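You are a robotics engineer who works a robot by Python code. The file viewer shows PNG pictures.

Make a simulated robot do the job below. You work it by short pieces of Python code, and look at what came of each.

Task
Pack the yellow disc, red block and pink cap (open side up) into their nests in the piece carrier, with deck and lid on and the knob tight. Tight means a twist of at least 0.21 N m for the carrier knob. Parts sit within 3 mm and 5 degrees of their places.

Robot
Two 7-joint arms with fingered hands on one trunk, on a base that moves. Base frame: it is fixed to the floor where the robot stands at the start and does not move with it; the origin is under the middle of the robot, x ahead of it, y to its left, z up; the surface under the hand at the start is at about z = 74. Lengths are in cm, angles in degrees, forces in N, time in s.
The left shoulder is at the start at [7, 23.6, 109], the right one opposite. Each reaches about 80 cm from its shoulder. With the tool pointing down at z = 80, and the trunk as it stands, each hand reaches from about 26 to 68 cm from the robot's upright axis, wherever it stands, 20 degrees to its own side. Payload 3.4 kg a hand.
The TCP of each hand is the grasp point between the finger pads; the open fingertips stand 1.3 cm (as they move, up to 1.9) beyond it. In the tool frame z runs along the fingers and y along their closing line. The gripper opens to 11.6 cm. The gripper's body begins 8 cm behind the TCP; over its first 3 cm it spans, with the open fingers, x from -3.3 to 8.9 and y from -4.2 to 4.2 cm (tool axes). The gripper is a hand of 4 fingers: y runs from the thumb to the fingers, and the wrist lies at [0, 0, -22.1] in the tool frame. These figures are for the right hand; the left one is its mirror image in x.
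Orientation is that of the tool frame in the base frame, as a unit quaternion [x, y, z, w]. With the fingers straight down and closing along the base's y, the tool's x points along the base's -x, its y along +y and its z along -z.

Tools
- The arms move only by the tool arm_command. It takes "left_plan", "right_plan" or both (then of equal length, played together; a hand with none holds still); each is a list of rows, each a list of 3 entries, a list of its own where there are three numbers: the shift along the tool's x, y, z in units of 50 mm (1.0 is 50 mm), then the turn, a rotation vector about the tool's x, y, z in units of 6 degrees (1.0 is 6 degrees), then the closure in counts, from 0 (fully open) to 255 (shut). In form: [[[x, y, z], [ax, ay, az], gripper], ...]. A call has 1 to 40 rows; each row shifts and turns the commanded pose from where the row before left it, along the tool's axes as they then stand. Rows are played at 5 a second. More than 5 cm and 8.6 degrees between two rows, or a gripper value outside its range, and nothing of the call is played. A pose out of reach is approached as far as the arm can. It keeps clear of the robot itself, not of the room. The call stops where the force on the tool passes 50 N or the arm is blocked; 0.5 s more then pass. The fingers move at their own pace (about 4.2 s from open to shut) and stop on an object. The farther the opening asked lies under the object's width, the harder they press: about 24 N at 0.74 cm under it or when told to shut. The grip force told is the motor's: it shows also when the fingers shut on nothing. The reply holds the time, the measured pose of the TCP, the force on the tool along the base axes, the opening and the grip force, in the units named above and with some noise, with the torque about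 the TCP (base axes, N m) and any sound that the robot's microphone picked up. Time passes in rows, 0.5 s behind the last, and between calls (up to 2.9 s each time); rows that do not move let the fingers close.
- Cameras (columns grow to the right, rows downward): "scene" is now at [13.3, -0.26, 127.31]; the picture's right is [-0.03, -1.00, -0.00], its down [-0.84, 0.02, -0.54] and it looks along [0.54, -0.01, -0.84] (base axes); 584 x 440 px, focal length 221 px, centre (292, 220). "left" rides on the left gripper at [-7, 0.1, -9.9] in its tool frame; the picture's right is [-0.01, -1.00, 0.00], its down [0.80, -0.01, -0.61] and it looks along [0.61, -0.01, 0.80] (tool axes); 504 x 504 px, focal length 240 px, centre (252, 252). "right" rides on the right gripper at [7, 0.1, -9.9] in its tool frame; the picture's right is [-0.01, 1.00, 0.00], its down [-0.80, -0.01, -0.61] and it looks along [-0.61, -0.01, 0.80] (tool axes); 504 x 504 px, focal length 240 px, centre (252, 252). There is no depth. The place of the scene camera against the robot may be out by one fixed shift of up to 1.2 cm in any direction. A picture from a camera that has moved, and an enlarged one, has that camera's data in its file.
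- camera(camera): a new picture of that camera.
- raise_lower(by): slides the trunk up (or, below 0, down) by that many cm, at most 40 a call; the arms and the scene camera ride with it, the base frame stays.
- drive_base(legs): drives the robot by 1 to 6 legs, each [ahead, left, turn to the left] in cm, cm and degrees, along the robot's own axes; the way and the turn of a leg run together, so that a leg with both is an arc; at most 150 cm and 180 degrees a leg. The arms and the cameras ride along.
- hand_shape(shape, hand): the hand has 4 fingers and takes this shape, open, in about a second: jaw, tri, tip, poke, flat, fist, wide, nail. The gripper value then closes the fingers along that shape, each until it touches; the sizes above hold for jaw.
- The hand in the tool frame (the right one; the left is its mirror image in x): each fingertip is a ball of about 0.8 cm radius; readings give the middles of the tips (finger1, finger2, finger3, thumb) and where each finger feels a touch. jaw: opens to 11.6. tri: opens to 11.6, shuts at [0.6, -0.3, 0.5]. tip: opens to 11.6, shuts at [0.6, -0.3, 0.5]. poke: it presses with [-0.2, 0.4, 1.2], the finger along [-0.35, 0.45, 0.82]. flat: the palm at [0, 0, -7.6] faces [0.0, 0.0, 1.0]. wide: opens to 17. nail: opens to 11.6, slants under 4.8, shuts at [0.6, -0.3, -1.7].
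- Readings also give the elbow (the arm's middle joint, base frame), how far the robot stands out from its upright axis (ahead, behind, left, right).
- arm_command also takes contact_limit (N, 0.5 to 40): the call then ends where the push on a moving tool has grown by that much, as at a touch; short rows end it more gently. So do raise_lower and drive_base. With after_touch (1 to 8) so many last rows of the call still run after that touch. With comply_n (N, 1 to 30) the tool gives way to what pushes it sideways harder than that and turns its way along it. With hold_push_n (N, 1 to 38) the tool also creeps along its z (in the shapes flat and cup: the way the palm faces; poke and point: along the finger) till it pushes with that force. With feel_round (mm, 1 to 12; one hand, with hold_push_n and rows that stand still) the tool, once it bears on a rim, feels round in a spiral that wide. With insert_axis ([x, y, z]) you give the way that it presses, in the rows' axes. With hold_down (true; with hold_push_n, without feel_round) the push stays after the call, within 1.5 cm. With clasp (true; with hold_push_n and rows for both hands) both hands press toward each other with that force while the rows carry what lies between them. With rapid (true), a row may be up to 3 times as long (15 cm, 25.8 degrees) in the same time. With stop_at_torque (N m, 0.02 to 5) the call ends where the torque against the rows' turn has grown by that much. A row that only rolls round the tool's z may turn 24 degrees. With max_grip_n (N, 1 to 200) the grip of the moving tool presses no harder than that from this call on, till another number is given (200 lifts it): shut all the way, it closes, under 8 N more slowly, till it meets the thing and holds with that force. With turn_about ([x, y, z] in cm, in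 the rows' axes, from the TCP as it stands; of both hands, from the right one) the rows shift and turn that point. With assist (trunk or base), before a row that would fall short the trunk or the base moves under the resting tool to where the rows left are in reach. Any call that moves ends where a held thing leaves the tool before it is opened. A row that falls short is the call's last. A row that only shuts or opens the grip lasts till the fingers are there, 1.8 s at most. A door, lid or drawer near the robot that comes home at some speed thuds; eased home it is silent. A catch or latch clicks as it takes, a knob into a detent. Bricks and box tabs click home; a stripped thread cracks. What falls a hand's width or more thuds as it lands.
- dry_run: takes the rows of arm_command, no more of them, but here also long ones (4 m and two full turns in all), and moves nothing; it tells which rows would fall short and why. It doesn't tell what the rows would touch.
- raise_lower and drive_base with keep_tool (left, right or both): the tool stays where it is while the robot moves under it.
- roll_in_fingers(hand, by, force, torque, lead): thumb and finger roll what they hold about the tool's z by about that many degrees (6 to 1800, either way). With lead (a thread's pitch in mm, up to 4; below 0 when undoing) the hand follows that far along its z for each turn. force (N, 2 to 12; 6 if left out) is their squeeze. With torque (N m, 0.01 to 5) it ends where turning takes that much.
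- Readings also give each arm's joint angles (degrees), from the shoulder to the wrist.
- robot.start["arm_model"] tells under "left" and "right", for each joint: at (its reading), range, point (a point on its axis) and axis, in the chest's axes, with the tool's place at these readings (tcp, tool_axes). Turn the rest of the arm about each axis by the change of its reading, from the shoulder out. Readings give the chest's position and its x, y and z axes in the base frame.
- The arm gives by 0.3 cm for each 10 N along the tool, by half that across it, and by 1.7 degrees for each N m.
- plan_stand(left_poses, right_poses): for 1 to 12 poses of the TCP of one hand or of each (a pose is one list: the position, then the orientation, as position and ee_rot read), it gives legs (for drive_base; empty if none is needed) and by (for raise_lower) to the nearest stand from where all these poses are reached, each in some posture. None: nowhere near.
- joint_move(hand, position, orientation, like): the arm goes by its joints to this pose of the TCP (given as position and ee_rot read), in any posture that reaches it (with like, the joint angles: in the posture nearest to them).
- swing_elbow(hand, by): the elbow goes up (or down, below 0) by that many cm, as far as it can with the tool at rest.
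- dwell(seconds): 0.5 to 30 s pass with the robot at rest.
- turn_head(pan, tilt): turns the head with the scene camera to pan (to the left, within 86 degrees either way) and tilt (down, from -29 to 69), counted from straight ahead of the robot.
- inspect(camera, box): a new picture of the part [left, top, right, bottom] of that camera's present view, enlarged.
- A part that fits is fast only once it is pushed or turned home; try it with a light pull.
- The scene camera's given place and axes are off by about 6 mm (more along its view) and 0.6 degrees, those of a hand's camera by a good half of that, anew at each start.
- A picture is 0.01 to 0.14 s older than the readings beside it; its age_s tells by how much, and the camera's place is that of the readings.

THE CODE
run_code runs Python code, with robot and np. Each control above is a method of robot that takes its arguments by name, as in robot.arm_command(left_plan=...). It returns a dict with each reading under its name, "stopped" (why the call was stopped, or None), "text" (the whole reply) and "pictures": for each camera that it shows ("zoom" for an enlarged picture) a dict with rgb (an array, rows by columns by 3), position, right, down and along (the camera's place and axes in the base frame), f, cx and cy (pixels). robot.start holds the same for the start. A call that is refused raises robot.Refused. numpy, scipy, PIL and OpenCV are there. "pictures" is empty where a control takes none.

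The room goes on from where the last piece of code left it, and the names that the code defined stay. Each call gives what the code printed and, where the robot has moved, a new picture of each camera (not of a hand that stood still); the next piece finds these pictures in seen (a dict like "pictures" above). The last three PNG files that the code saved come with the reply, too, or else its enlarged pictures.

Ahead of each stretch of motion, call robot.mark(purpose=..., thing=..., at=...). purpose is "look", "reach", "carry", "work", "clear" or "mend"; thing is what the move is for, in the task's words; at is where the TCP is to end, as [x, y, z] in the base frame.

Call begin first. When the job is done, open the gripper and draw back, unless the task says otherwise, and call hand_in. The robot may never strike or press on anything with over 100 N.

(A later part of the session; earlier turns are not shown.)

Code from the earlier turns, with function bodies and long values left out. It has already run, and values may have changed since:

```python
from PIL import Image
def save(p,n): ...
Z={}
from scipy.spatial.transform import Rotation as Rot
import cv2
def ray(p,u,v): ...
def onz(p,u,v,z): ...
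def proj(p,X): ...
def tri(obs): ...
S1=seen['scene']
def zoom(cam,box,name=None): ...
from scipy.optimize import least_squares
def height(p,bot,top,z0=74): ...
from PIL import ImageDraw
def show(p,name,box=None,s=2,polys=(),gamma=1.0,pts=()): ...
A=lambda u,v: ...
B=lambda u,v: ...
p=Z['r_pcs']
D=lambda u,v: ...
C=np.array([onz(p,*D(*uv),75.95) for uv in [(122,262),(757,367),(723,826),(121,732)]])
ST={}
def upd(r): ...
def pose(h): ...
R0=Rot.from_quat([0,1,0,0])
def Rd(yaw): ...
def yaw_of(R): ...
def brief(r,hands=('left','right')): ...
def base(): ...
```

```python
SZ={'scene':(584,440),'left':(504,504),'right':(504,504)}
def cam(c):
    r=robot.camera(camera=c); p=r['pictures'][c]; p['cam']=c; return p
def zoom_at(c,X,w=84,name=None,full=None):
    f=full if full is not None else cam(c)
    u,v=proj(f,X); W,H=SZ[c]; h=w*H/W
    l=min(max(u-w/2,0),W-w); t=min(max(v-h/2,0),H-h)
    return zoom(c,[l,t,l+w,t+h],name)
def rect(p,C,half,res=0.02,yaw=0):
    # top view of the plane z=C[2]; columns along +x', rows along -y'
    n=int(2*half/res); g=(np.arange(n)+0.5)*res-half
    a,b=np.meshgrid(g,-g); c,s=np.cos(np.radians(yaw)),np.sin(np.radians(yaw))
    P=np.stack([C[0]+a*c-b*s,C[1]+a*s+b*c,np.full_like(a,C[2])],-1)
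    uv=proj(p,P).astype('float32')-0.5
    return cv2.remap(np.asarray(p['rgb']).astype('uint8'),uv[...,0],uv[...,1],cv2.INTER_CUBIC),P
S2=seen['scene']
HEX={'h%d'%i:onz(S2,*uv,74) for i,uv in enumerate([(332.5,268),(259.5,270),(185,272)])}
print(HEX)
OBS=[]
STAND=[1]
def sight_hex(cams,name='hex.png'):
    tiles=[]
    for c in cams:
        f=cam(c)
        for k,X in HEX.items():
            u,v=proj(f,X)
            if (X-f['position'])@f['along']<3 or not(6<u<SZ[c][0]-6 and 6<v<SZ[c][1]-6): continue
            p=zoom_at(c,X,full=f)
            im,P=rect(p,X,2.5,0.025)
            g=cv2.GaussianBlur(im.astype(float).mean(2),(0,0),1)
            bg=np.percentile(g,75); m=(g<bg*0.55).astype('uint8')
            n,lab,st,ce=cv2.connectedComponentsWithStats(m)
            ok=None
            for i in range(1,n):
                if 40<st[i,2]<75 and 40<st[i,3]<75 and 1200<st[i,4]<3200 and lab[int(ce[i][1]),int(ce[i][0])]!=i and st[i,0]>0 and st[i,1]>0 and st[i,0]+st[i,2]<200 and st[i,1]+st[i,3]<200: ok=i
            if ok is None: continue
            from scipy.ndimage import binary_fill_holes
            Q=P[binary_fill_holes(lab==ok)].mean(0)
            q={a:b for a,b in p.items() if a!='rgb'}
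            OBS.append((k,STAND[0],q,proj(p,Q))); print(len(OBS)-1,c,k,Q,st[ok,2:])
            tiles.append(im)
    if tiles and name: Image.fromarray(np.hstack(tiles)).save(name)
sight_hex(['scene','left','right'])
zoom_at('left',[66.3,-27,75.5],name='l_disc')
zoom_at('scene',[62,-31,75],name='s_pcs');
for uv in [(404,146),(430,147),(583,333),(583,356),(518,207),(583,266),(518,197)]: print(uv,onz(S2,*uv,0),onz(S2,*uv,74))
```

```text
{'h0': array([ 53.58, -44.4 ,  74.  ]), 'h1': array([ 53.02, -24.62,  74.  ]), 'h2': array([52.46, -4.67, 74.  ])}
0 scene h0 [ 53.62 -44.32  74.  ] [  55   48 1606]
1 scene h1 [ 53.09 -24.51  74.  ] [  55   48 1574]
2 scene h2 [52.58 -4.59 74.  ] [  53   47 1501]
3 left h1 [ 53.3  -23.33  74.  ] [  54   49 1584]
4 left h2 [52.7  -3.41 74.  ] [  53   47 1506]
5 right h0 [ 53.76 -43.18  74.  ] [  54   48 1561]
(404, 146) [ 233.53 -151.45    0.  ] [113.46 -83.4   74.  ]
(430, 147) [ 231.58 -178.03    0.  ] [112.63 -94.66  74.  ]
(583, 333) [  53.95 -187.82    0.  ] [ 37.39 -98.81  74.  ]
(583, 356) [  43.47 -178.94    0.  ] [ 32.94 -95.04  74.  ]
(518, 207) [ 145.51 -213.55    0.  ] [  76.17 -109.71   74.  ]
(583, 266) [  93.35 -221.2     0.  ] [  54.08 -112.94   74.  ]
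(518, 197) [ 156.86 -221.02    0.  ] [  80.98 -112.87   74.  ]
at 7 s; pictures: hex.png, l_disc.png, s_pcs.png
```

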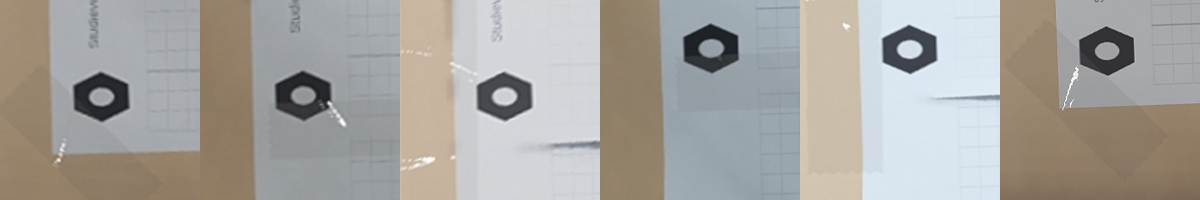

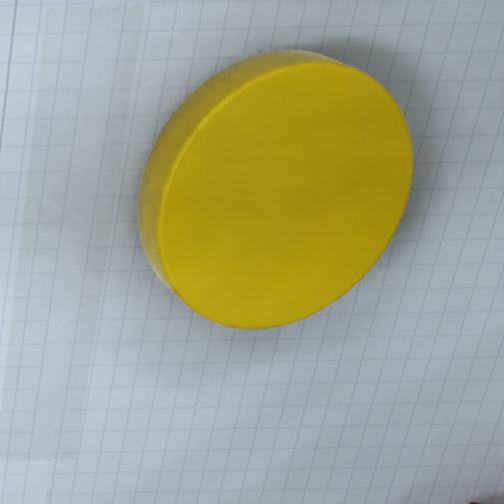

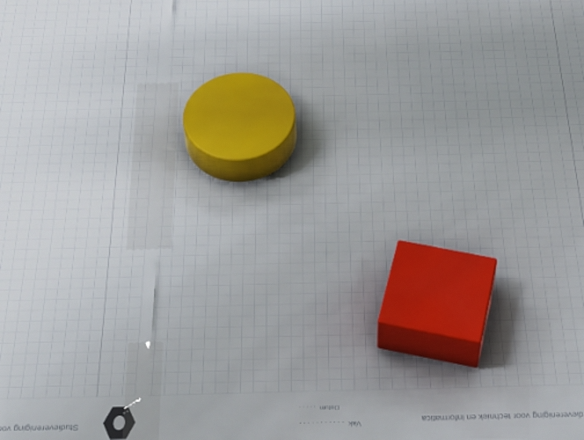

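```python
G={'left':0,'right':0}
def gval(gap): return float(np.clip(255*(1-gap/11.6),0,255))
def curve(pts,blend=4.0):
    pts=[np.array(p,float) for p in pts]; out=[pts[0]]
    for i in range(1,len(pts)-1):
        a,b,c=pts[i-1],pts[i],pts[i+1]
        la,lc=np.linalg.norm(a-b),np.linalg.norm(c-b)
        pa=b+(a-b)/la*min(blend,la*0.5); pc=b+(c-b)/lc*min(blend,lc*0.5)
        for t in np.linspace(0,1,12): out.append((1-t)**2*pa+2*t*(1-t)*b+t*t*pc)
    out.append(pts[-1]); out=np.array(out)
    s=np.r_[0,np.cumsum(np.linalg.norm(np.diff(out,axis=0),axis=1)+1e-9)]
    return (lambda f:np.array([np.interp(f*s[-1],s,out[:,k]) for k in range(3)])),s[-1]
def ease(t,a=0.25):
    v=1/(1-a)
    return v*t*t/(2*a) if t<a else (1-v*(1-t)**2/(2*a) if t>1-a else v*(t-a/2))
def plan(h,pts,R1=None,g=None,n=None,step=3.0,blend=4.0,rspan=(0,1),start=None,hold=0):
    p,R=start if start is not None else pose(h)
    if R1 is None: R1=R
    if np.isscalar(R1): R1=Rd(R1)
    if g is None: g=G[h]
    f,L=curve([p]+list(pts),blend)
    rv=(R1*R.inv()).as_rotvec(); ang=np.degrees(np.linalg.norm(rv))
    if n is None: n=int(max(2,np.ceil(L*1.34/step),np.ceil(ang*1.34/8.0/(rspan[1]-rspan[0]))))
    rows=[];pp,RR=p,R
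    for i in range(1,n+1):
        e=ease(i/n); q=f(e); er=np.clip((e-rspan[0])/(rspan[1]-rspan[0]),0,1); Q=Rot.from_rotvec(rv*er)*R
        rows.append([(RR.inv().apply(q-pp)/5).tolist(),(np.degrees((RR.inv()*Q).as_rotvec())/6).tolist(),float(g)])
        pp,RR=q,Q
    rows+=still(hold,g)
    return rows
def still(n,g): return [[[0,0,0],[0,0,0],float(g)] for _ in range(n)]
def pad(left,right):
    if left and right:
        n=max(len(left),len(right))
        left=left+still(n-len(left),left[-1][2]); right=right+still(n-len(right),right[-1][2])
    kw={}
    if left: kw['left_plan']=left
    if right: kw['right_plan']=right
    return kw
def play(left=None,right=None,**kw):
    r=robot.arm_command(**pad(left,right),**kw)
    if left: G['left']=left[-1][2]
    if right: G['right']=right[-1][2]
    return brief(r,[h for h,x in(('left',left),('right',right)) if x])
def dry(left=None,right=None):
    r=robot.dry_run(**pad(left,right)); print('dry:',r['text']); return r
rows=plan('right',[[57.7,-35.4,83]],78,gval(6.4))
print(len(rows)); d=dry(right=rows); print(d)
```

```text
14
dry: every row is in reach
right fingertips at the last pose, as now bent (base frame): [[50.7, -35.8, 82.6], [51.5, -32.1, 82.6], [64.4, -34.8, 82.6], [63.6, -38.5, 82.6]]
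{'stopped': None, 'text': 'every row is in reach\nright fingertips at the last pose, as now bent (base frame): [[50.7, -35.8, 82.6], [51.5, -32.1, 82.6], [64.4, -34.8, 82.6], [63.6, -38.5, 82.6]]', 'every row is in reach': '', 'right fingertips at the last pose, as now bent (base frame)': [[50.7, -35.8, 82.6], [51.5, -32.1, 82.6], [64.4, -34.8, 82.6], [63.6, -38.5, 82.6]], 'pictures': {}}
at 7 s; pictures: scene
```

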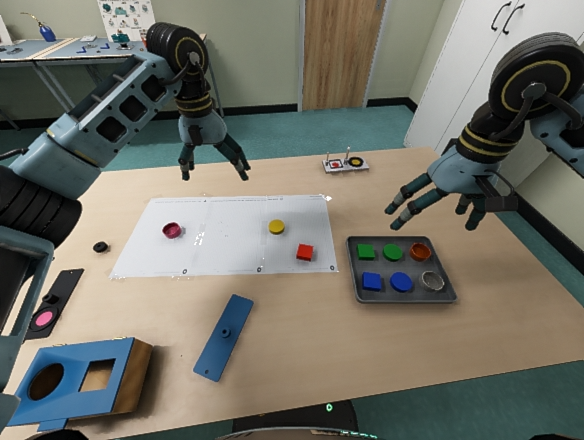

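```python
r=play(right=plan('right',[[57.7,-35.4,82]],78,gval(6.4)))
sight_hex(['right'],None)
print(ST['right_shape'])
```

```text
t 10.6 stopped None base [10.99, -33.41, 0.0] chest [11.36, -33.25, 108.9]
  >> right joints allow a turn about the tool's z of: [90.0, -250.0]
  right [ 57.55 -35.29  81.9 ] yaw 78.1 zax [ 0.16 -0.02] F [-0.5, 0.4, 0.0] T [-0.02, 0.04, -0.01] gap 6.48 grip 0.1
    tips [[1.83, 3.98, 0.55], [-1.93, 3.99, 0.5], [-1.92, -3.97, 0.53], [1.9, -4.04, 0.53]] q [77.8, 18.5, -83.5, 89.7, -101.9, 92.5, 82.2]
tri
at 11 s; pictures: scene, right, 051_zoom.png, 052_zoom.png
```

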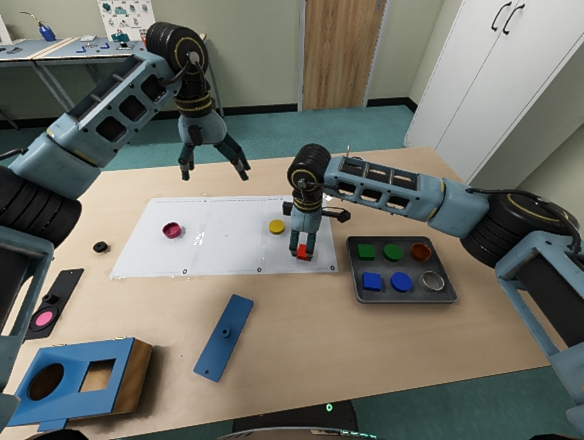

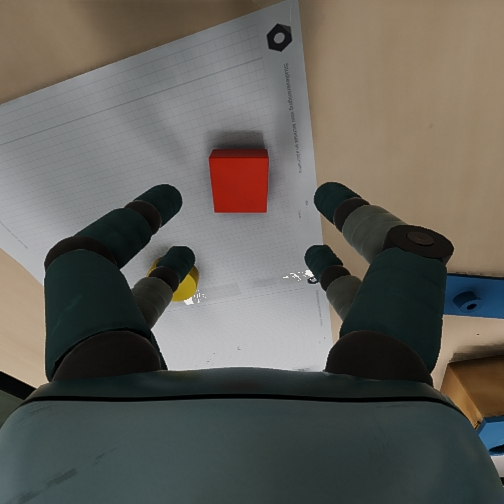

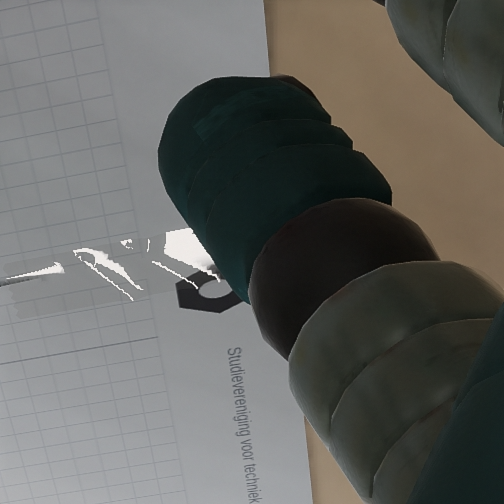

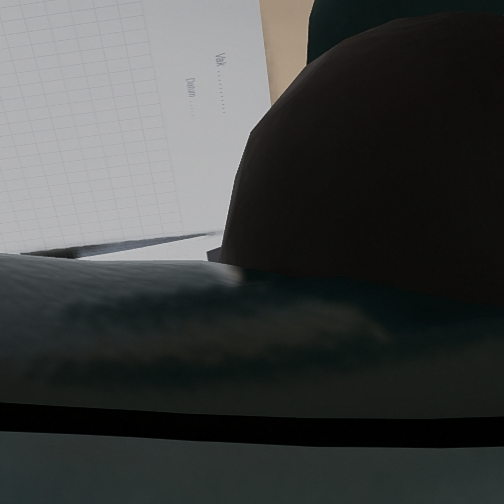

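```python
from scipy.ndimage import binary_fill_holes
def sight_hex(cams,name=None):
    tiles=[]
    for c in cams:
        f=cam(c)
        for k,X in HEX.items():
            u,v=proj(f,X)
            if (X-f['position'])@f['along']<3 or not(6<u<SZ[c][0]-6 and 6<v<(SZ[c][1]-6 if c=='scene' else 365)): continue
            p=zoom_at(c,X,full=f)
            im,P=rect(p,X,2.5,0.025)
            g=cv2.GaussianBlur(im.astype(float).max(2),(0,0),1)
            bg=np.percentile(g,60); m=(g<bg*0.6).astype('uint8')
            n,lab,st,ce=cv2.connectedComponentsWithStats(m)
            ok=None
            for i in range(1,n):
                if 40<st[i,2]<75 and 40<st[i,3]<75 and 1200<st[i,4]<3200 and lab[int(ce[i][1]),int(ce[i][0])]!=i and st[i,0]>0 and st[i,1]>0 and st[i,0]+st[i,2]<200 and st[i,1]+st[i,3]<200: ok=i
            tiles.append(im)
            if ok is None: continue
            Q=P[binary_fill_holes(lab==ok)].mean(0)
            q={a:b for a,b in p.items() if a!='rgb'}
            OBS.append((k,STAND[0],q,proj(p,Q))); print(len(OBS)-1,c,k,Q,st[ok,2:])
    if tiles and name: Image.fromarray(np.hstack(tiles)).save(name)
HEX={'h0':np.array([53.76,-43.18,74]),'h1':np.array([53.3,-23.33,74]),'h2':np.array([52.7,-3.41,74])}
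sight_hex(['right'],'hex.png')
print(tri([(o[2],*o[3]) for o in OBS if o[0]=='h0' and o[2]['cam']=='right']) if len([o for o in OBS if o[0]=='h0' and o[2]['cam']=='right'])>1 else None)
def circ(C,r,n=48,R=None):
    t=np.linspace(0,2*np.pi,n+1); P=np.stack([r*np.cos(t),r*np.sin(t),0*t],1)
    return np.array(C)+(P if R is None else R.apply(P))
def ball(p,C,r):
    d=np.array(C)-p['position']; L=np.linalg.norm(d); d/=L
    return circ(C,r/np.sqrt(1-(r/L)**2),R=Rot.align_vectors([d],[[0,0,1]])[0])
def sq(C,a,b,yaw):
    return np.array(C)+Rot.from_euler('z',yaw,degrees=True).apply(np.array([[1,1,0],[1,-1,0],[-1,-1,0],[-1,1,0],[1,1,0]])*[a/2,b/2,0])
def tips(h):
    p,R=pose(h); return p+R.apply(ST[h+'_fingertips'])
p=zoom('right',[138,100,358,320],'r_h1')
show(p,'a.png',s=2,polys=[ball(p,t,0.8) for t in tips('right')]+[sq([57.74,-35.45,75.95],3.97,3.97,77.8),sq([57.74,-35.45,74],3.97,3.97,77.8)],gamma=0.7)
```

```text
6 right h0 [ 54.37 -43.2   74.  ] [  55   48 1632]
(array([ 54.11, -43.09,  73.4 ]), array([0.26, 0.26]))
at 11 s; pictures: hex.png, r_h1.png, a.png
```

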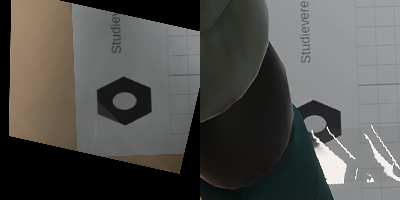

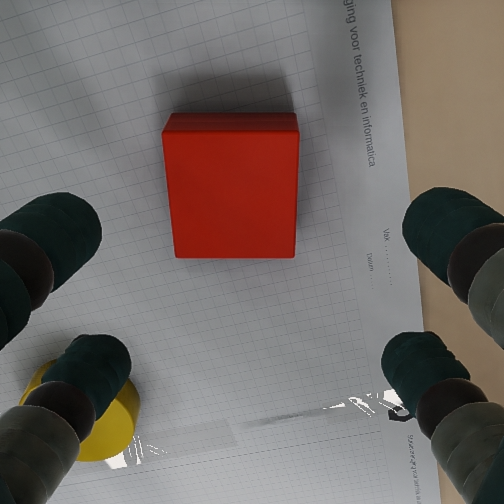

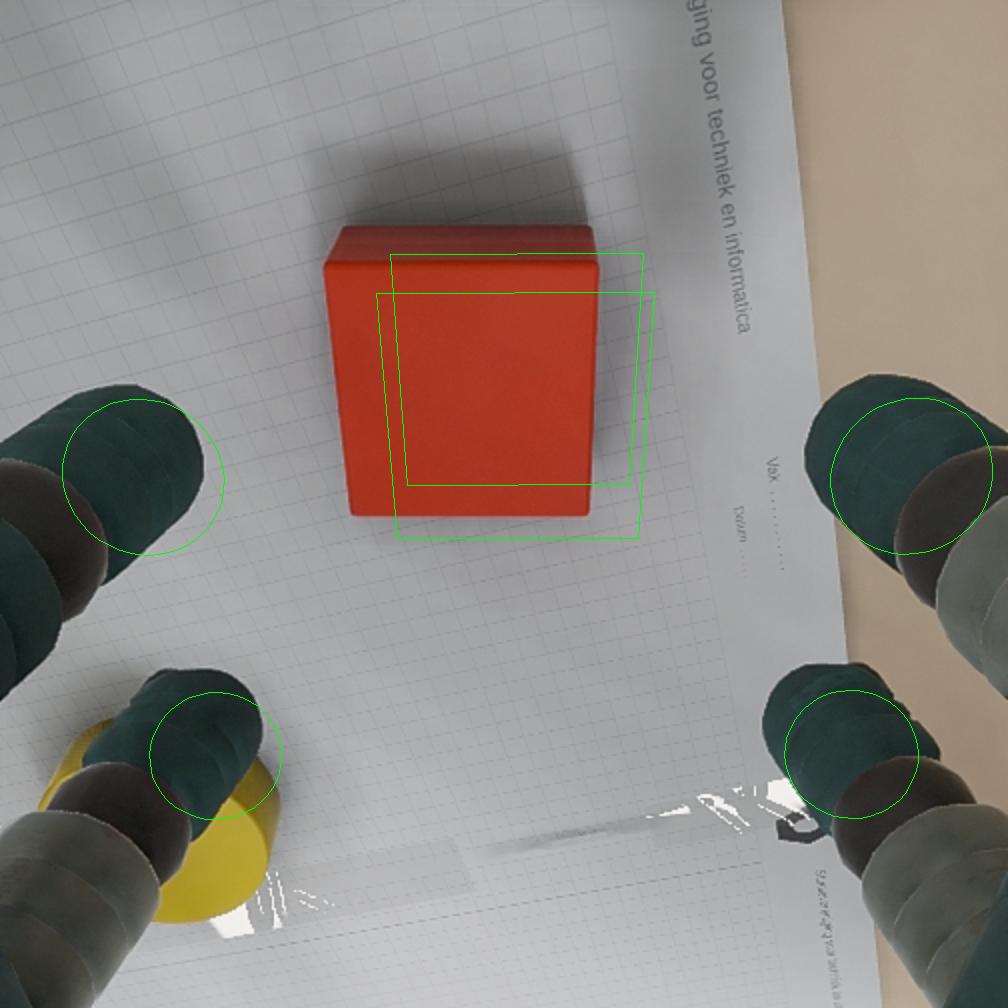

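```python
def meta(p,c=None):
    q={a:b for a,b in p.items() if a!='rgb'}
    if c: q['cam']=c
    return q
CAL={c:np.zeros(6) for c in('left','right','scene')}
def fix(p,cal=None):
    if p.get('fixed'): return p
    c=(cal or CAL)[p['cam']]
    M=np.stack([p['right'],p['down'],p['along']],1)
    q=dict(p); q['position']=p['position']+M@c[:3]
    M2=M@Rot.from_rotvec(np.radians(c[3:])).as_matrix()
    q['right'],q['down'],q['along']=M2.T; q['fixed']=True
    return q
TIPOBS=[]
p=Z['r_h1']; T=tips('right')
for t,sh in zip(T,[(-26,-24),(-23,-27),(-19,-23),(-20,-14)]): TIPOBS.append((meta(p),t,proj(p,t)+np.array(sh)/2))
D=lambda u,v:np.array((30+u/5,90+v/5))
for k,uv in zip(['b0','b1','b2','b3','hb0'],[(122,262),(757,367),(723,826),(121,732),(203,98)]): OBS.append((k,0,meta(Z['r_pcs']),D(*uv)))
OBS.append(('h1',0,meta(Z['r_pcs']),np.array([487.5,40.5])))
for k,uv in zip(['b0','b1','b2','b3','hb0'],[(600,262),(590,518),(349,517),(323,262),(593,225)]): OBS.append((k,1,meta(p),np.array(uv)/2))
ZPRI={}
def BA(obs=None,verbose=True,ref=1):
    obs=obs or OBS
    keys=sorted({o[0] for o in obs}); stands=sorted({o[1] for o in obs}); cams=['left','right','scene']
    X0={}
    for k in keys:
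        o=[o for o in obs if o[0]==k][-1]; X0[k]=onz(fix(o[2]),*o[3],ZPRI.get(k,74 if k[0]=='h' else 76))
    def un(x):
        cal={c:x[6*i:6*i+6] for i,c in enumerate(cams)}; zt=x[18]
        X={k:x[19+3*i:22+3*i] for i,k in enumerate(keys)}; j=19+3*len(keys)
        S={s:x[j+3*i:j+3*i+3] for i,s in enumerate(stands)}
        return cal,zt,X,S
    cen={s:np.mean([X0[o[0]] for o in obs if o[1]==s],0) for s in stands}
    def res(x,pr=False):
        cal,zt,X,S=un(x); out=[]
        for k,s,p,uv in obs:
            q=fix(p,cal); d=X[k]-cen[s]; P=X[k]+np.array([S[s][0]-np.radians(S[s][2])*d[1],S[s][1]+np.radians(S[s][2])*d[0],0])
            dep=(P-q['position'])@q['along']; e=(proj(q,P)-uv)/p['f']*dep
            if pr: print(k,s,p['cam'],e)
            out+=list(e/(0.03+0.0015*dep))
        for p,t,uv in TIPOBS:
            q=fix(p,cal); e=(proj(q,t)-uv)/p['f']*12
            if pr: print('tip',p['cam'],e)
            out+=list(e/0.06)
        for k in keys:
            out.append((X[k][2]-zt)/0.01 if k[0]=='h' else (X[k][2]-X0[k][2])/3)
        out.append((zt-74)/0.4)
        for c in cams: out+=list(cal[c]/(np.array([.8,.8,.8,.5,.5,.5]) if c=='scene' else np.array([.25,.25,.3,.3,.3,.3])))
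        for s in stands: out+=list(S[s]/(0.001 if s==ref else np.array([.3,.3,.2])))
        return np.array(out)
    x0=np.r_[np.concatenate([CAL[c] for c in cams]),74,np.concatenate([X0[k] for k in keys]),np.zeros(3*len(stands))]
    s=least_squares(res,x0)
    cal,zt,X,S=un(s.x); sd=np.sqrt(np.diag(np.linalg.inv(s.jac.T@s.jac)))
    if verbose: res(s.x,True)
    for i,c in enumerate(cams): CAL[c]=cal[c].copy(); print(c,cal[c],'sd',sd[6*i:6*i+6])
    print('table',zt.round(2),sd[18].round(2),'stands',S,'cost',s.cost.round(1))
    return X
X=BA()
C=np.array([X['b%d'%i] for i in range(4)]);print(C,C.mean(0))
```

```text
h0 1 scene [-0.03 -0.04]
h1 1 scene [0.01 0.03]
h2 1 scene [0.01 0.01]
h1 1 left [ 0.   -0.01]
h2 1 left [-0. -0.]
h0 1 right [-0.04 -0.  ]
h0 1 right [0.01 0.01]
b0 0 right [-0. -0.]
b1 0 right [0.01 0.01]
b2 0 right [-0. -0.]
b3 0 right [-0.01 -0.01]
hb0 0 right [-0.02  0.01]
h1 0 right [0.01 0.01]
b0 1 right [-0.  0.]
b1 1 right [ 0. -0.]
b2 1 right [-0.  0.]
b3 1 right [-0.  0.]
hb0 1 right [0.   0.01]
tip right [-0.01  0.  ]
tip right [0.02 0.05]
tip right [0.03 0.02]
tip right [-0.01 -0.08]
left [-0.02 -0.06 -0.02  0.06 -0.02 -0.01] sd [0.19 0.18 0.27 0.25 0.25 0.27]
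right [ 0.3   0.2  -0.1  -0.27 -0.26  0.12] sd [0.06 0.06 0.08 0.21 0.2  0.19]
scene [-0.89 -0.16  0.47  0.11 -0.41 -0.17] sd [0.45 0.45 0.41 0.42 0.4  0.3 ]
table 74.02 0.17 stands {0: array([-0.05,  0.25,  0.01]), 1: array([ 0., -0., -0.])} cost 5.6
[[ 55.87 -37.26  75.96]
 [ 56.75 -33.29  75.97]
 [ 60.64 -34.15  75.94]
 [ 59.72 -38.12  75.97]] [ 58.24 -35.71  75.96]
at 11 s; pictures: none, as the robot has not moved
```

```python
robot.mark(purpose='reach',thing='red block',at=[58.24,-35.71,75.95])
rows=plan('right',[[58.24,-35.71,79],[58.24,-35.71,75.95]],77.6,n=5,hold=1)+still(6,gval(3.0))
r=play(right=rows,max_grip_n=12)
```

```text
t 14.1 stopped None base [10.99, -33.41, 0.0] chest [11.36, -33.25, 108.9]
  >> right joints allow a turn about the tool's z of: [120.0, -250.0]
  right [ 58.38 -35.76  76.11] yaw 77.5 zax [-0.11 -0.23] F [0.2, 0.6, -0.1] T [0.01, 0.01, 0.01] gap 3.65 grip 11.4
    tips [[1.93, 2.65, 0.4], [-1.98, 2.45, 0.4], [-1.86, -2.53, 0.36], [1.88, -2.5, 0.37]] q [72.9, 17.9, -87.1, 84.9, -106.2, 86.3, 79.7]
     right_mean force [-0.12, 0.12, 0.11]
     right_touch [[1.86, 1.9, 0.38], [-1.87, 1.99, 0.42], [-1.88, -2.07, 0.51], [1.89, -2.05, 0.4]]
at 14 s; pictures: scene, right
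```

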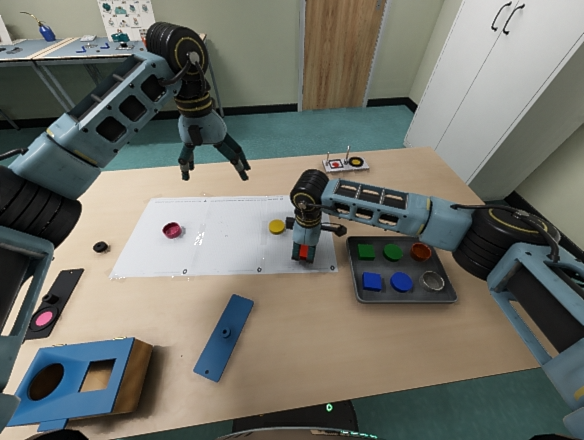

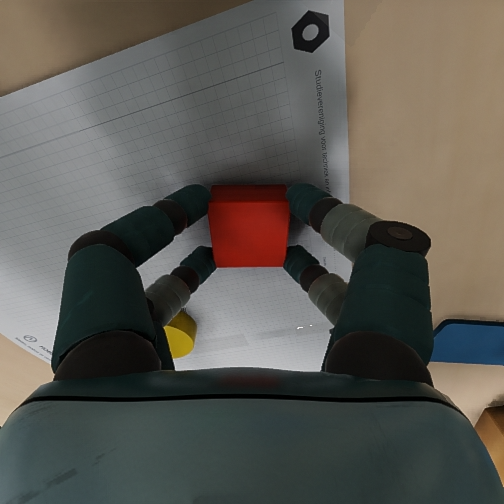

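```python
sight_hex(['right'])
zoom('right',[189,165,309,285],'r_blk0')
S3=meta(seen['scene'],'scene')
def az(p,u,v):
    o,d=ray(p,u,v); return o[:2],d[:2]/np.linalg.norm(d[:2])
(o1,d1),(o2,d2)=az(S1,217,112),az(S3,520,131)
print('cabinet corner',o1+d1*np.linalg.solve(np.c_[d1,-d2],o2-o1)[0],onz(S3,583,308,74))
robot.mark(purpose='carry',thing='red block',at=[53,-52,90])
r=play(right=plan('right',[[58.38,-35.76,80]],n=4))
robot.mark(purpose='reach',thing='yellow disc',at=[67.1,-27.3,75.6])
if ST['right_finger_gap']>3.4:
    r=play(right=plan('right',[[57.5,-38,87],[53,-52,90]],90,n=12),left=plan('left',[[67.1,-27.3,81.5]],90,gval(6.2)))
    sight_hex(['left','right'])
    p=zoom('left',[142,100,362,320],'l_h1')
    show(p,'a.png',s=2,polys=[ball(p,t,0.8) for t in tips('left')]+[circ([67.1,-27.3,75.5],2.4),circ([67.1,-27.3,74],2.4)],gamma=0.8)
```

```text
cabinet corner [-472.1   509.32] [  42.9  -103.43   74.  ]
t 15.5 stopped None base [10.99, -33.41, 0.0] chest [11.37, -33.25, 108.9]
  >> right joints allow a turn about the tool's z of: [90.0, -250.0]
  right [ 58.26 -35.85  80.03] yaw 77.5 zax [-0.11 -0.23] F [-0.7, 1.3, -0.2] T [0.01, 0.0, 0.02] gap 3.65 grip 12.6
    tips [[1.93, 2.65, 0.4], [-1.98, 2.45, 0.4], [-1.86, -2.53, 0.36], [1.88, -2.5, 0.37]] q [76.1, 18.6, -84.6, 87.6, -103.4, 90.4, 80.8]
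     right_touch [[1.95, 1.95, 0.45], [-1.93, 1.92, 0.47], [-1.9, -2.01, 0.35], [1.84, -2.01, 0.38]]
t 19.7 stopped None base [10.99, -33.41, 0.0] chest [11.37, -33.46, 109.19]
  >> left joints allow a turn about the tool's z of: [220.0, -140.0]
  >> right joints allow a turn about the tool's z of: [110.0, -230.0]
  left [ 66.93 -27.34  81.67] yaw 89.9 zax [-0.   -0.16] F [-0.5, 0.0, 0.0] T [-0.05, 0.0, -0.03] gap 6.17 grip 0.0
    tips [[-1.9, 3.95, 0.51], [1.82, 3.87, 0.49], [1.89, -3.9, 0.48], [-1.88, -3.93, 0.52]] q [77.2, 13.5, -78.6, 64.1, -104.9, 91.8, 49.1]
  right [ 53.02 -51.93  89.91] yaw 90.2 zax [0.08 0.41] F [-0.6, -0.1, -0.7] T [0.01, 0.0, -0.03] gap 3.65 grip 12.5
    tips [[1.93, 2.65, 0.4], [-1.98, 2.45, 0.4], [-1.86, -2.53, 0.36], [1.88, -2.5, 0.37]] q [80.8, 53.5, -74.1, 117.0, -91.0, 99.7, 62.5]
     right_touch [[1.94, 2.08, 0.31], [-1.88, 2.0, 0.45], [-1.97, -2.06, 0.36], [2.0, -2.06, 0.42]]
18 left h1 [ 53.67 -23.43  74.  ] [  54   48 1621]
19 right h1 [ 53.47 -24.11  74.  ] [  54   47 1421]
at 20 s; pictures: scene, right, left, r_blk0.png, l_h1.png, a.png
```

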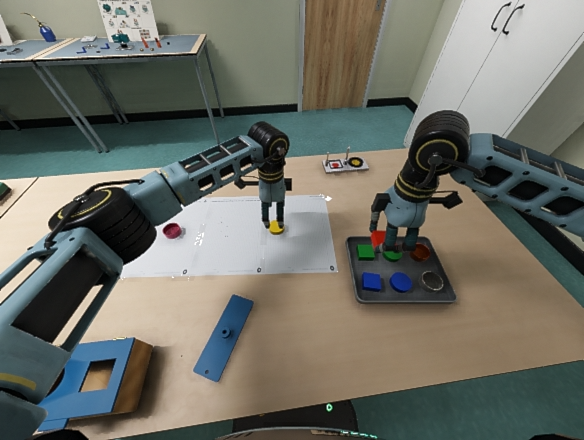

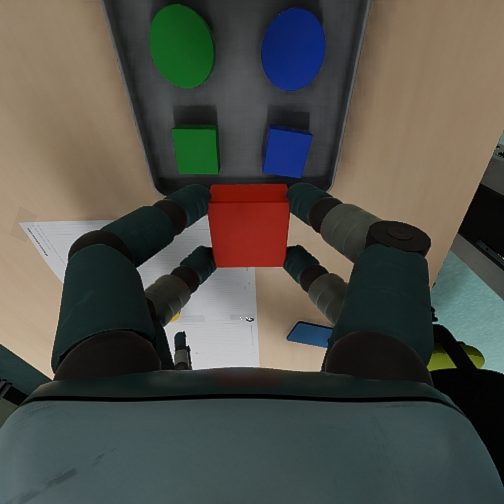

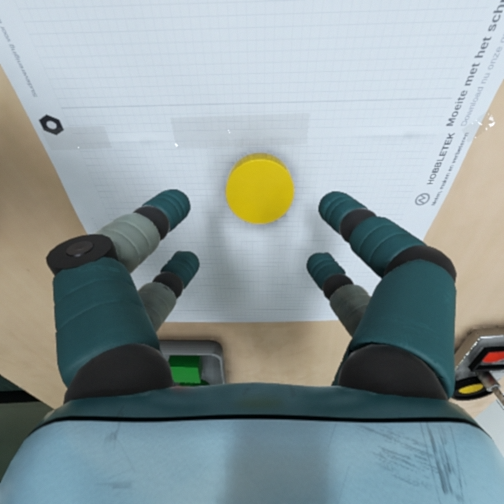

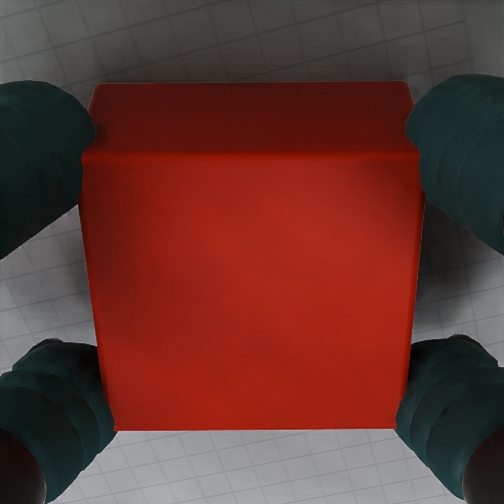

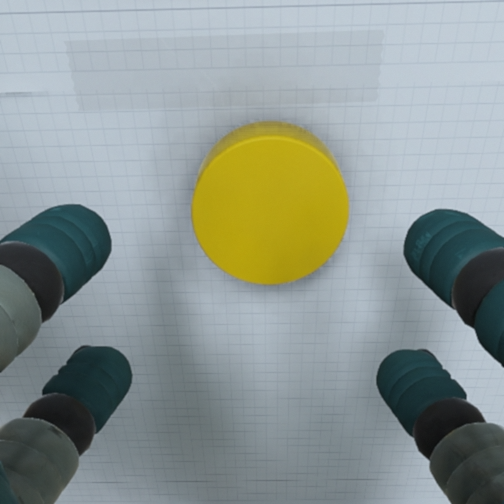

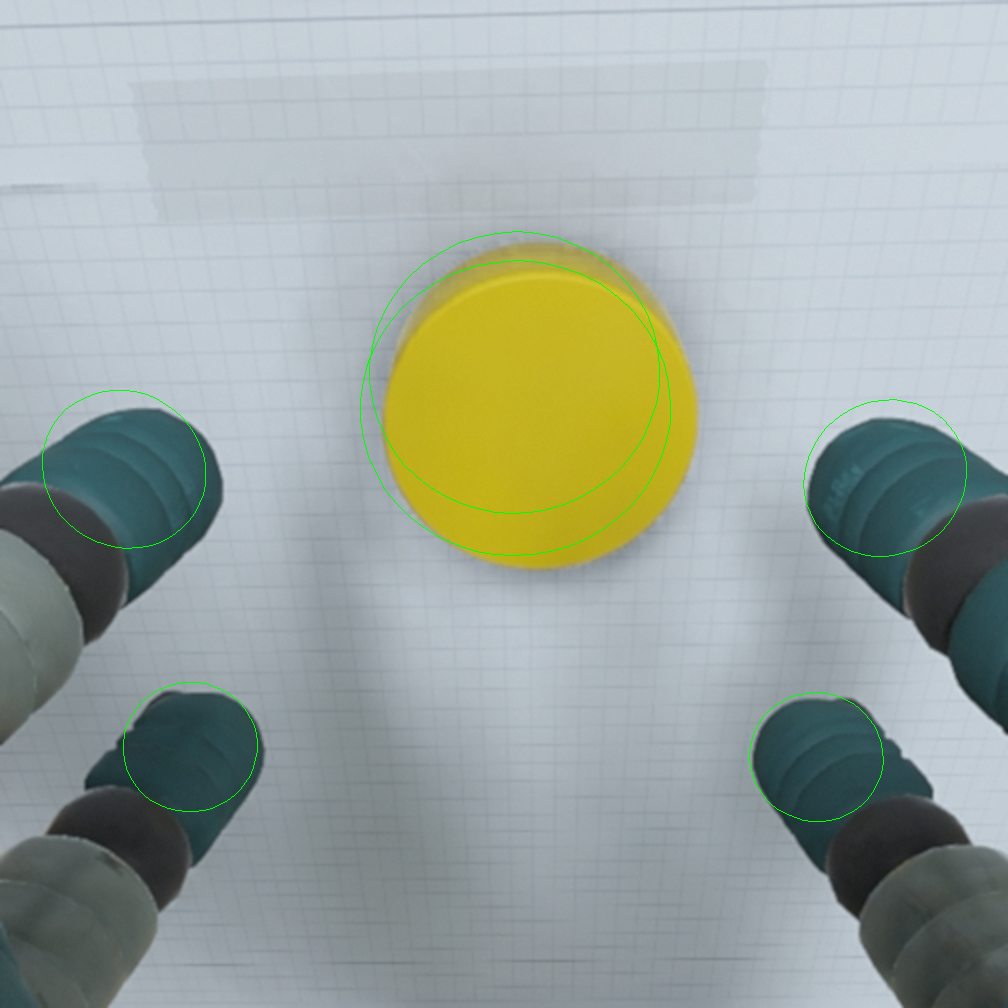

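```python
from scipy.ndimage import map_coordinates,gaussian_filter
OBS.pop(19)
p=Z['l_h1']
for t,sh in zip(tips('left'),[(17,18),(7,11),(3,6),(3,18)]): TIPOBS.append((meta(p),t,proj(p,t)+np.array(sh)/2))
def fitcirc(p,uvs,z,r=None):
    P=np.array([onz(p,u,v,z) for u,v in uvs])[:,:2]
    s=least_squares(lambda x:np.linalg.norm(P-x[:2],axis=1)-(x[2] if r is None else r),[*P.mean(0),1.0])
    return np.r_[s.x[:2],z],s.x[2],np.abs(s.fun).max()
def edgefit(ps,model,x0,win=(8,4,3),prior=None,gamma=0.7,sig=1.2):
    # model(x,i) -> list of polylines (n x 3) seen in picture i
    ims=[gaussian_filter((np.asarray(p['rgb']).astype(float)/255)**gamma,(sig,sig,0)) for p in ps]
    x=np.array(x0,float)
    for w in win:
        T=[]
        for i,(p,im) in enumerate(zip(ps,ims)):
            U=[proj(p,P) for P in model(x,i)]
            t=np.vstack([np.gradient(u,axis=0) for u in U]); u=np.vstack(U)
            n=np.c_[-t[:,1],t[:,0]]; n/=np.linalg.norm(n,axis=1)[:,None]
            s=np.arange(-w,w+.01,.25); q=u[:,None]+n[:,None]*s[None,:,None]-0.5
            v=np.stack([map_coordinates(im[...,c],[q[...,1],q[...,0]],order=3,mode='nearest') for c in range(3)],-1)
            g=np.linalg.norm(np.gradient(v,axis=1),axis=-1); k=g.argmax(1); gm=g.max(1)
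            ok=(k>0)&(k<len(s)-1)&(u[:,0]>w)&(u[:,1]>w)&(u[:,0]<im.shape[1]-w)&(u[:,1]<im.shape[0]-w)&(gm>0.0015)
            T.append((u+n*s[k][:,None],n,ok))
        def res(x):
            out=[((np.vstack([proj(p,P) for P in model(x,i)])-T[i][0])*T[i][1]).sum(1)[T[i][2]] for i,p in enumerate(ps)]
            if prior is not None: out.append((x-np.array(x0))/np.array(prior))
            return np.concatenate(out)
        sol=least_squares(res,x,loss='cauchy',f_scale=max(0.7,w/4)); x=sol.x
    return x,np.median(np.abs(sol.fun))
for n,uvs in [('l_h1',[(192,208),(349,205),(270,285),(271,136)]),('l_disc',[(159,235),(413,165),(255,329),(313,62)]),('s_pcs',[(183,121),(296,113),(242,72),(237,161)])]:
    C,rr,e=fitcirc(Z[n],uvs,75.5);print(n,C,rr,e); OBS.append(('disc',1,meta(Z[n]),proj(Z[n],C)))
C,rr,e=fitcirc(Z['r_pcs'],[(320,380),(448,382),(384,336),(385,427)],75.5);OBS.append(('disc',0,meta(Z['r_pcs']),proj(Z['r_pcs'],C)))
X=BA(); print(X['disc'])
```

```text
l_h1 [ 67.5  -27.51  75.5 ] 2.4551624952729956 0.00736468707672655
l_disc [ 67.23 -27.44  75.5 ] 2.460994186837875 0.0036400770127458237
s_pcs [ 67.17 -28.66  75.5 ] 2.4919343996753383 0.005888777096119124
h0 1 scene [-0.03 -0.05]
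h1 1 scene [ 0.02 -0.01]
h2 1 scene [-0.02  0.01]
h1 1 left [ 0.01 -0.02]
h2 1 left [ 0.01 -0.01]
h0 1 right [-0.04 -0.02]
h0 1 right [0.01 0.01]
b0 0 right [-0.01 -0.01]
b1 0 right [0.   0.01]
b2 0 right [-0. -0.]
b3 0 right [-0.01 -0.01]
hb0 0 right [-0.01 -0.01]
h1 0 right [0.02 0.01]
b0 1 right [-0.  0.]
b1 1 right [ 0. -0.]
b2 1 right [-0.  0.]
b3 1 right [-0.  0.]
hb0 1 right [-0.  0.]
h1 1 left [-0.01  0.01]
disc 1 left [0.02 0.  ]
disc 1 left [-0.02  0.02]
disc 1 scene [0.02 0.05]
disc 0 right [-0.02  0.02]
tip right [-0.  0.]
tip right [0.03 0.06]
tip right [0.03 0.03]
tip right [-0.01 -0.08]
tip left [-0.03 -0.02]
tip left [ 0.04 -0.01]
tip left [-0.    0.04]
tip left [-0.01 -0.02]
left [-0.07 -0.13 -0.17  0.01 -0.07 -0.02] sd [0.06 0.05 0.07 0.17 0.19 0.18]
right [ 0.31  0.2  -0.09 -0.26 -0.3   0.11] sd [0.06 0.06 0.07 0.2  0.2  0.17]
scene [-0.86 -0.23  0.41  0.04 -0.45 -0.12] sd [0.44 0.44 0.32 0.4  0.38 0.26]
table 73.95 0.1 stands {0: array([-0.06,  0.22,  0.05]), 1: array([ 0., -0., -0.])} cost 7.2
[ 67.42 -27.31  75.54]
at 20 s; pictures: none, as the robot has not moved
```

```python
robot.mark(purpose='reach',thing='yellow disc',at=[67.42,-27.31,75.55])
rows=plan('left',[[67.38,-27.31,78.5],[67.38,-27.31,75.55]],90,n=5,hold=1)+still(6,gval(3.0))
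r=play(left=rows,max_grip_n=12)
S4=meta(r['pictures']['scene'],'scene') if 'scene' in r['pictures'] else cam('scene')
a=zoom('scene',[440,110,584,260],'a')
```

```text
t 23.6 stopped None base [10.99, -33.41, 0.0] chest [11.37, -33.47, 109.19]
  >> left joints allow a turn about the tool's z of: [220.0, -130.0]
  left [ 67.43 -27.13  75.57] yaw 89.9 zax [-0.   -0.16] F [-0.7, -0.1, 0.5] T [-0.01, 0.01, 0.03] gap 3.23 grip 5.9
    tips [[-1.9, 2.14, 0.52], [1.92, 2.35, 0.4], [1.85, -2.51, 0.39], [-1.92, -2.25, 0.39]] q [72.4, 11.0, -81.3, 57.7, -107.4, 85.0, 46.1]
     left_mean force [0.12, -0.05, 0.18]
     left_touch [[-1.5, 1.8, 0.35], [1.58, 1.91, 0.46], [1.52, -2.04, 0.4], [-1.57, -1.9, 0.35]]
at 24 s; pictures: scene, left, a.png
```

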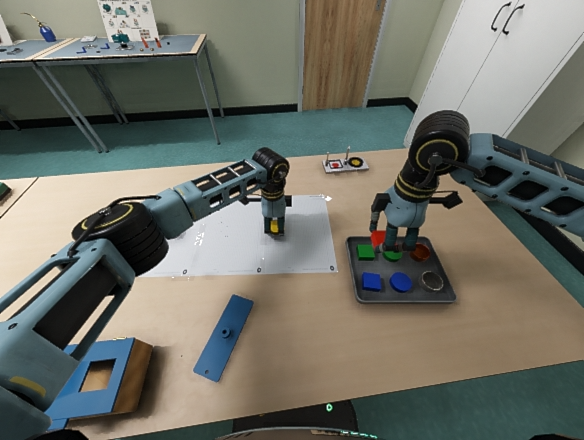

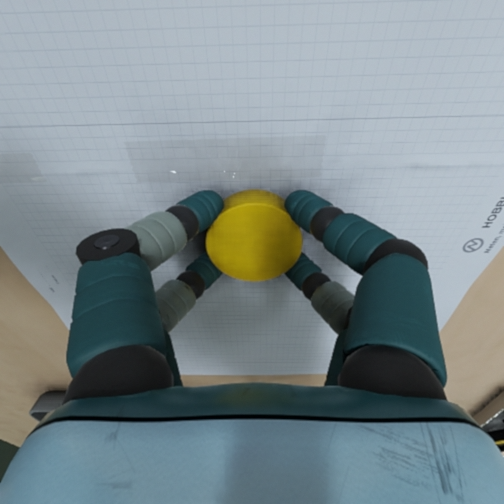

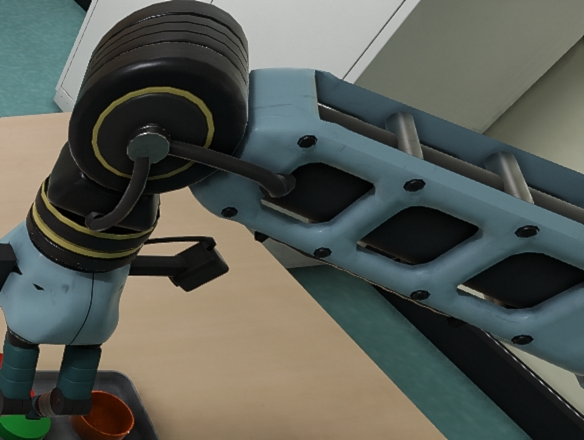

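```python
a=fix(Z['a'])
for uv in [(290,268),(330,264),(55,97),(385,290),(540,430)]: print(uv,onz(a,*uv,0))
print(az(a,343,80),az(a,415,0),az(a,486,132))
print([onz(a,*uv,74) for uv in [(290,272),(450,439)]])
zoom('left',[194,175,314,295],'l_disc0')
robot.mark(purpose='carry',thing='yellow disc',at=[53,-15,90])
r=play(left=still(2,gval(2.4))+plan('left',[[67.43,-27.13,87],[53,-15,90]],90,gval(2.4),blend=7,step=2.8))
```

```text
(290, 268) [ 152.67 -186.64    0.  ]
(330, 264) [ 154.23 -198.53    0.  ]
(55, 97) [ 239.69 -149.62    0.  ]
(385, 290) [ 144.41 -207.39    0.  ]
(540, 430) [ 101.5  -214.54    0.  ]
(array([ 25.67, -32.56]), array([ 0.7 , -0.71])) (array([ 25.67, -32.56]), array([ 0.7 , -0.72])) (array([ 25.67, -32.56]), array([ 0.6, -0.8]))
[array([ 78.8 , -97.46,  74.  ]), array([  56.79, -100.41,   74.  ])]
t 27.3 stopped stopped in row 16 (left hand): the held thing left the tool; the commanded pose is now the measured one base [10.99, -33.41, 0.0] chest [11.21, -33.26, 109.14]
  >> left joints allow a turn about the tool's z of: [230.0, -110.0]
  >> heard: thud
  >> stopped in row 16 (left hand): the held thing left the tool; the commanded pose is now the measured one
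  left [ 52.92 -15.16  90.2 ] yaw 90.0 zax [0.08 0.24] F [0.1, -0.1, -0.2] T [-0.02, -0.01, 0.01] gap 2.3 grip 0.0
    tips [[-1.86, 1.5, 0.25], [1.9, 1.61, 0.34], [1.9, -1.65, 0.31], [-1.79, -1.79, 0.39]] q [77.1, 51.5, -69.7, 116.9, -93.0, 102.8, 63.6]
at 27 s; pictures: scene, left, l_disc0.png
```

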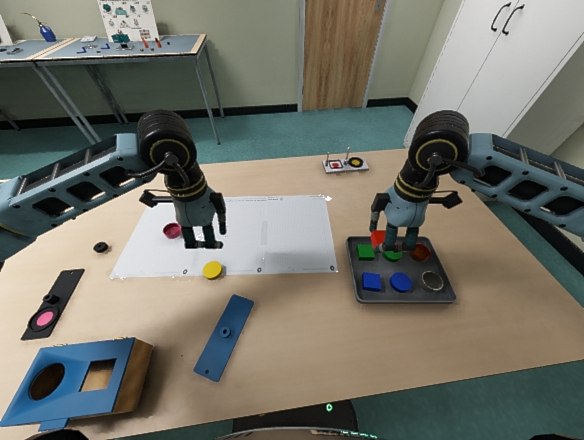

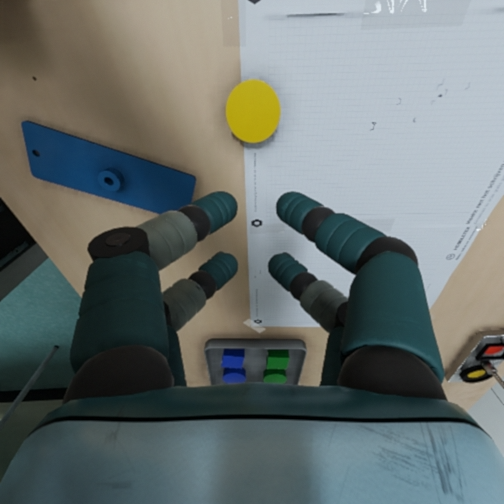

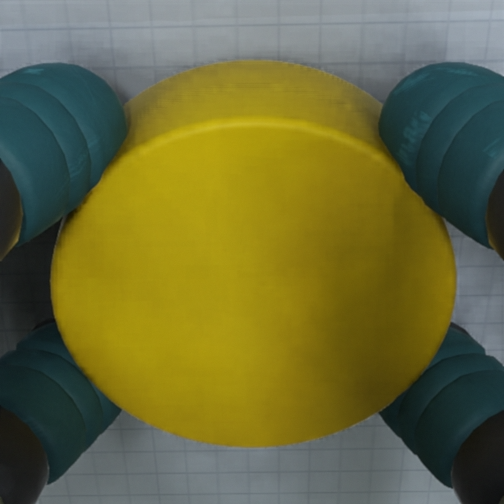

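```python
zoom('right',[189,165,309,285],'r_blk1')
print(ST['right_fingertips'],ST['right_touch'],ST['right_finger_gap'],ST['right_grasp_force'])
sight_hex(['left'])
zoom('left',[211,70,295,154],'l_disc2')
Image.fromarray(np.hstack([Z['r_blk0']['rgb'],Z['r_blk1']['rgb']]).astype('uint8')).save('a.png')
```

```text
[[1.9, 2.54, 0.39], [-1.98, 2.45, 0.4], [-1.86, -2.53, 0.36], [1.93, -2.58, 0.37]] [[1.96, 1.96, 0.37], [-1.97, 1.96, 0.36], [-1.99, -1.97, 0.36], [1.91, -1.98, 0.4]] 3.62 12.0
23 left h0 [ 54.26 -43.22  74.  ] [  55   47 1463]
24 left h1 [ 53.58 -23.43  74.  ] [  55   48 1621]
at 27 s; pictures: r_blk1.png, l_disc2.png, a.png
```

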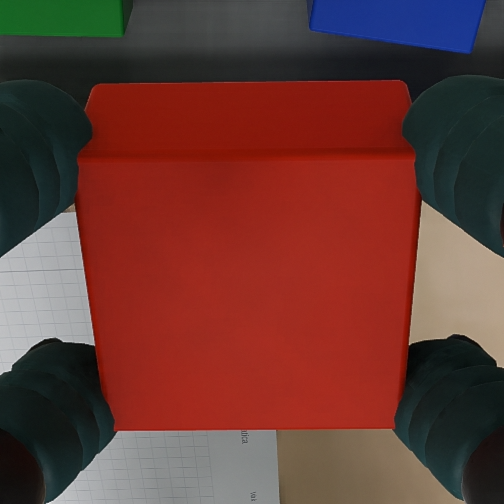

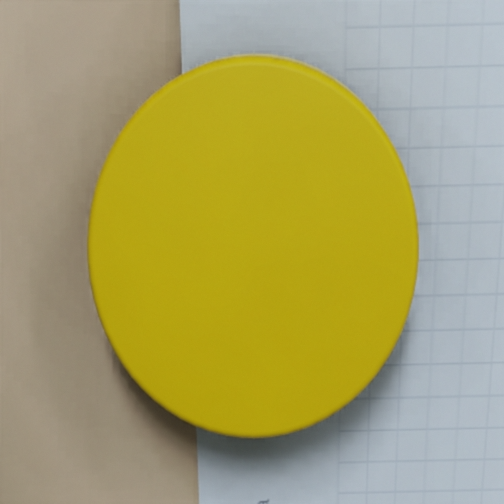

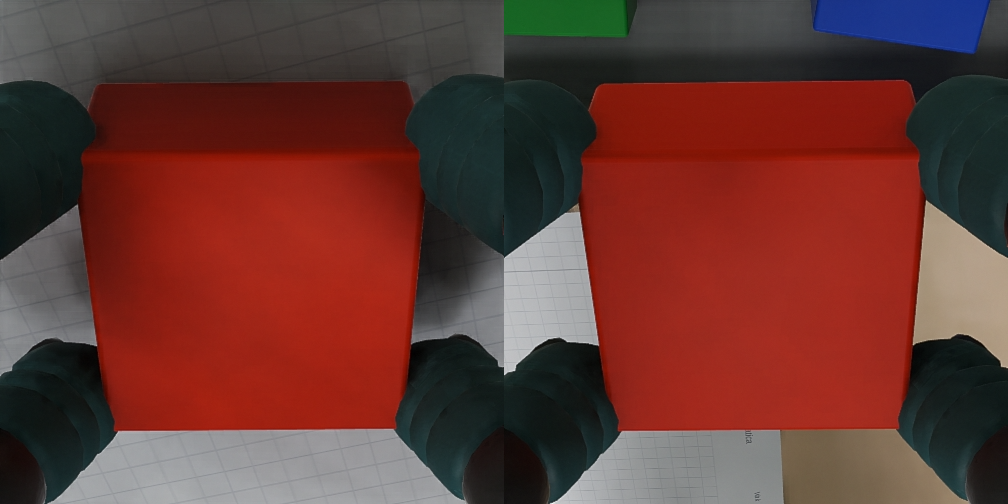

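```python
OBS.pop(23)
X=BA(verbose=False)
p=fix(Z['l_disc2'])
C,rr,e=fitcirc(p,[(89,250),(418,243),(250,56),(256,438)],75.48);print(C,rr,e)
robot.mark(purpose='mend',thing='yellow disc',at=[C[0],C[1],75.3])
rows=plan('left',[[C[0],C[1],80],[C[0],C[1],76.2]],90,gval(5.2),n=9,hold=1)
r=play(left=rows)
p=fix(zoom('left',[194,165,314,285],'l_disc3'))
x,e=edgefit([p],lambda x,i:[circ([x[0],x[1],75.48],x[2])],[C[0],C[1],rr],win=(20,10,4));print(x,e)
show(p,'a.png',s=1.5,polys=[circ([x[0],x[1],75.48],x[2])])
```

```text
left [-0.07 -0.13 -0.17  0.03 -0.05 -0.04] sd [0.06 0.05 0.07 0.16 0.17 0.17]
right [ 0.31  0.2  -0.09 -0.25 -0.3   0.11] sd [0.06 0.06 0.07 0.2  0.19 0.17]
scene [-0.85 -0.23  0.43  0.04 -0.45 -0.11] sd [0.44 0.44 0.31 0.4  0.38 0.26]
table 73.96 0.09 stands {0: array([-0.06,  0.22,  0.05]), 1: array([ 0., -0., -0.])} cost 7.3
[ 52.85 -11.03  75.48] 2.4804540657396155 0.012897478061777434
t 30.4 stopped None base [10.99, -33.41, 0.0] chest [11.2, -33.24, 109.14]
  >> left joints allow a turn about the tool's z of: [230.0, -120.0]
  left [ 52.75 -11.02  76.08] yaw 90.0 zax [-0.08  0.41] F [-0.1, 0.5, -0.9] T [0.01, -0.01, 0.01] gap 5.14 grip 0.0
    tips [[-1.9, 3.39, 0.43], [1.88, 3.47, 0.48], [1.88, -3.39, 0.5], [-1.77, -3.38, 0.43]] q [61.9, 58.0, -77.8, 114.0, -108.5, 85.4, 55.3]
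[ 52.68 -11.12   2.49] 0.28501554058863643
at 30 s; pictures: scene, left, l_disc3.png, a.png
```

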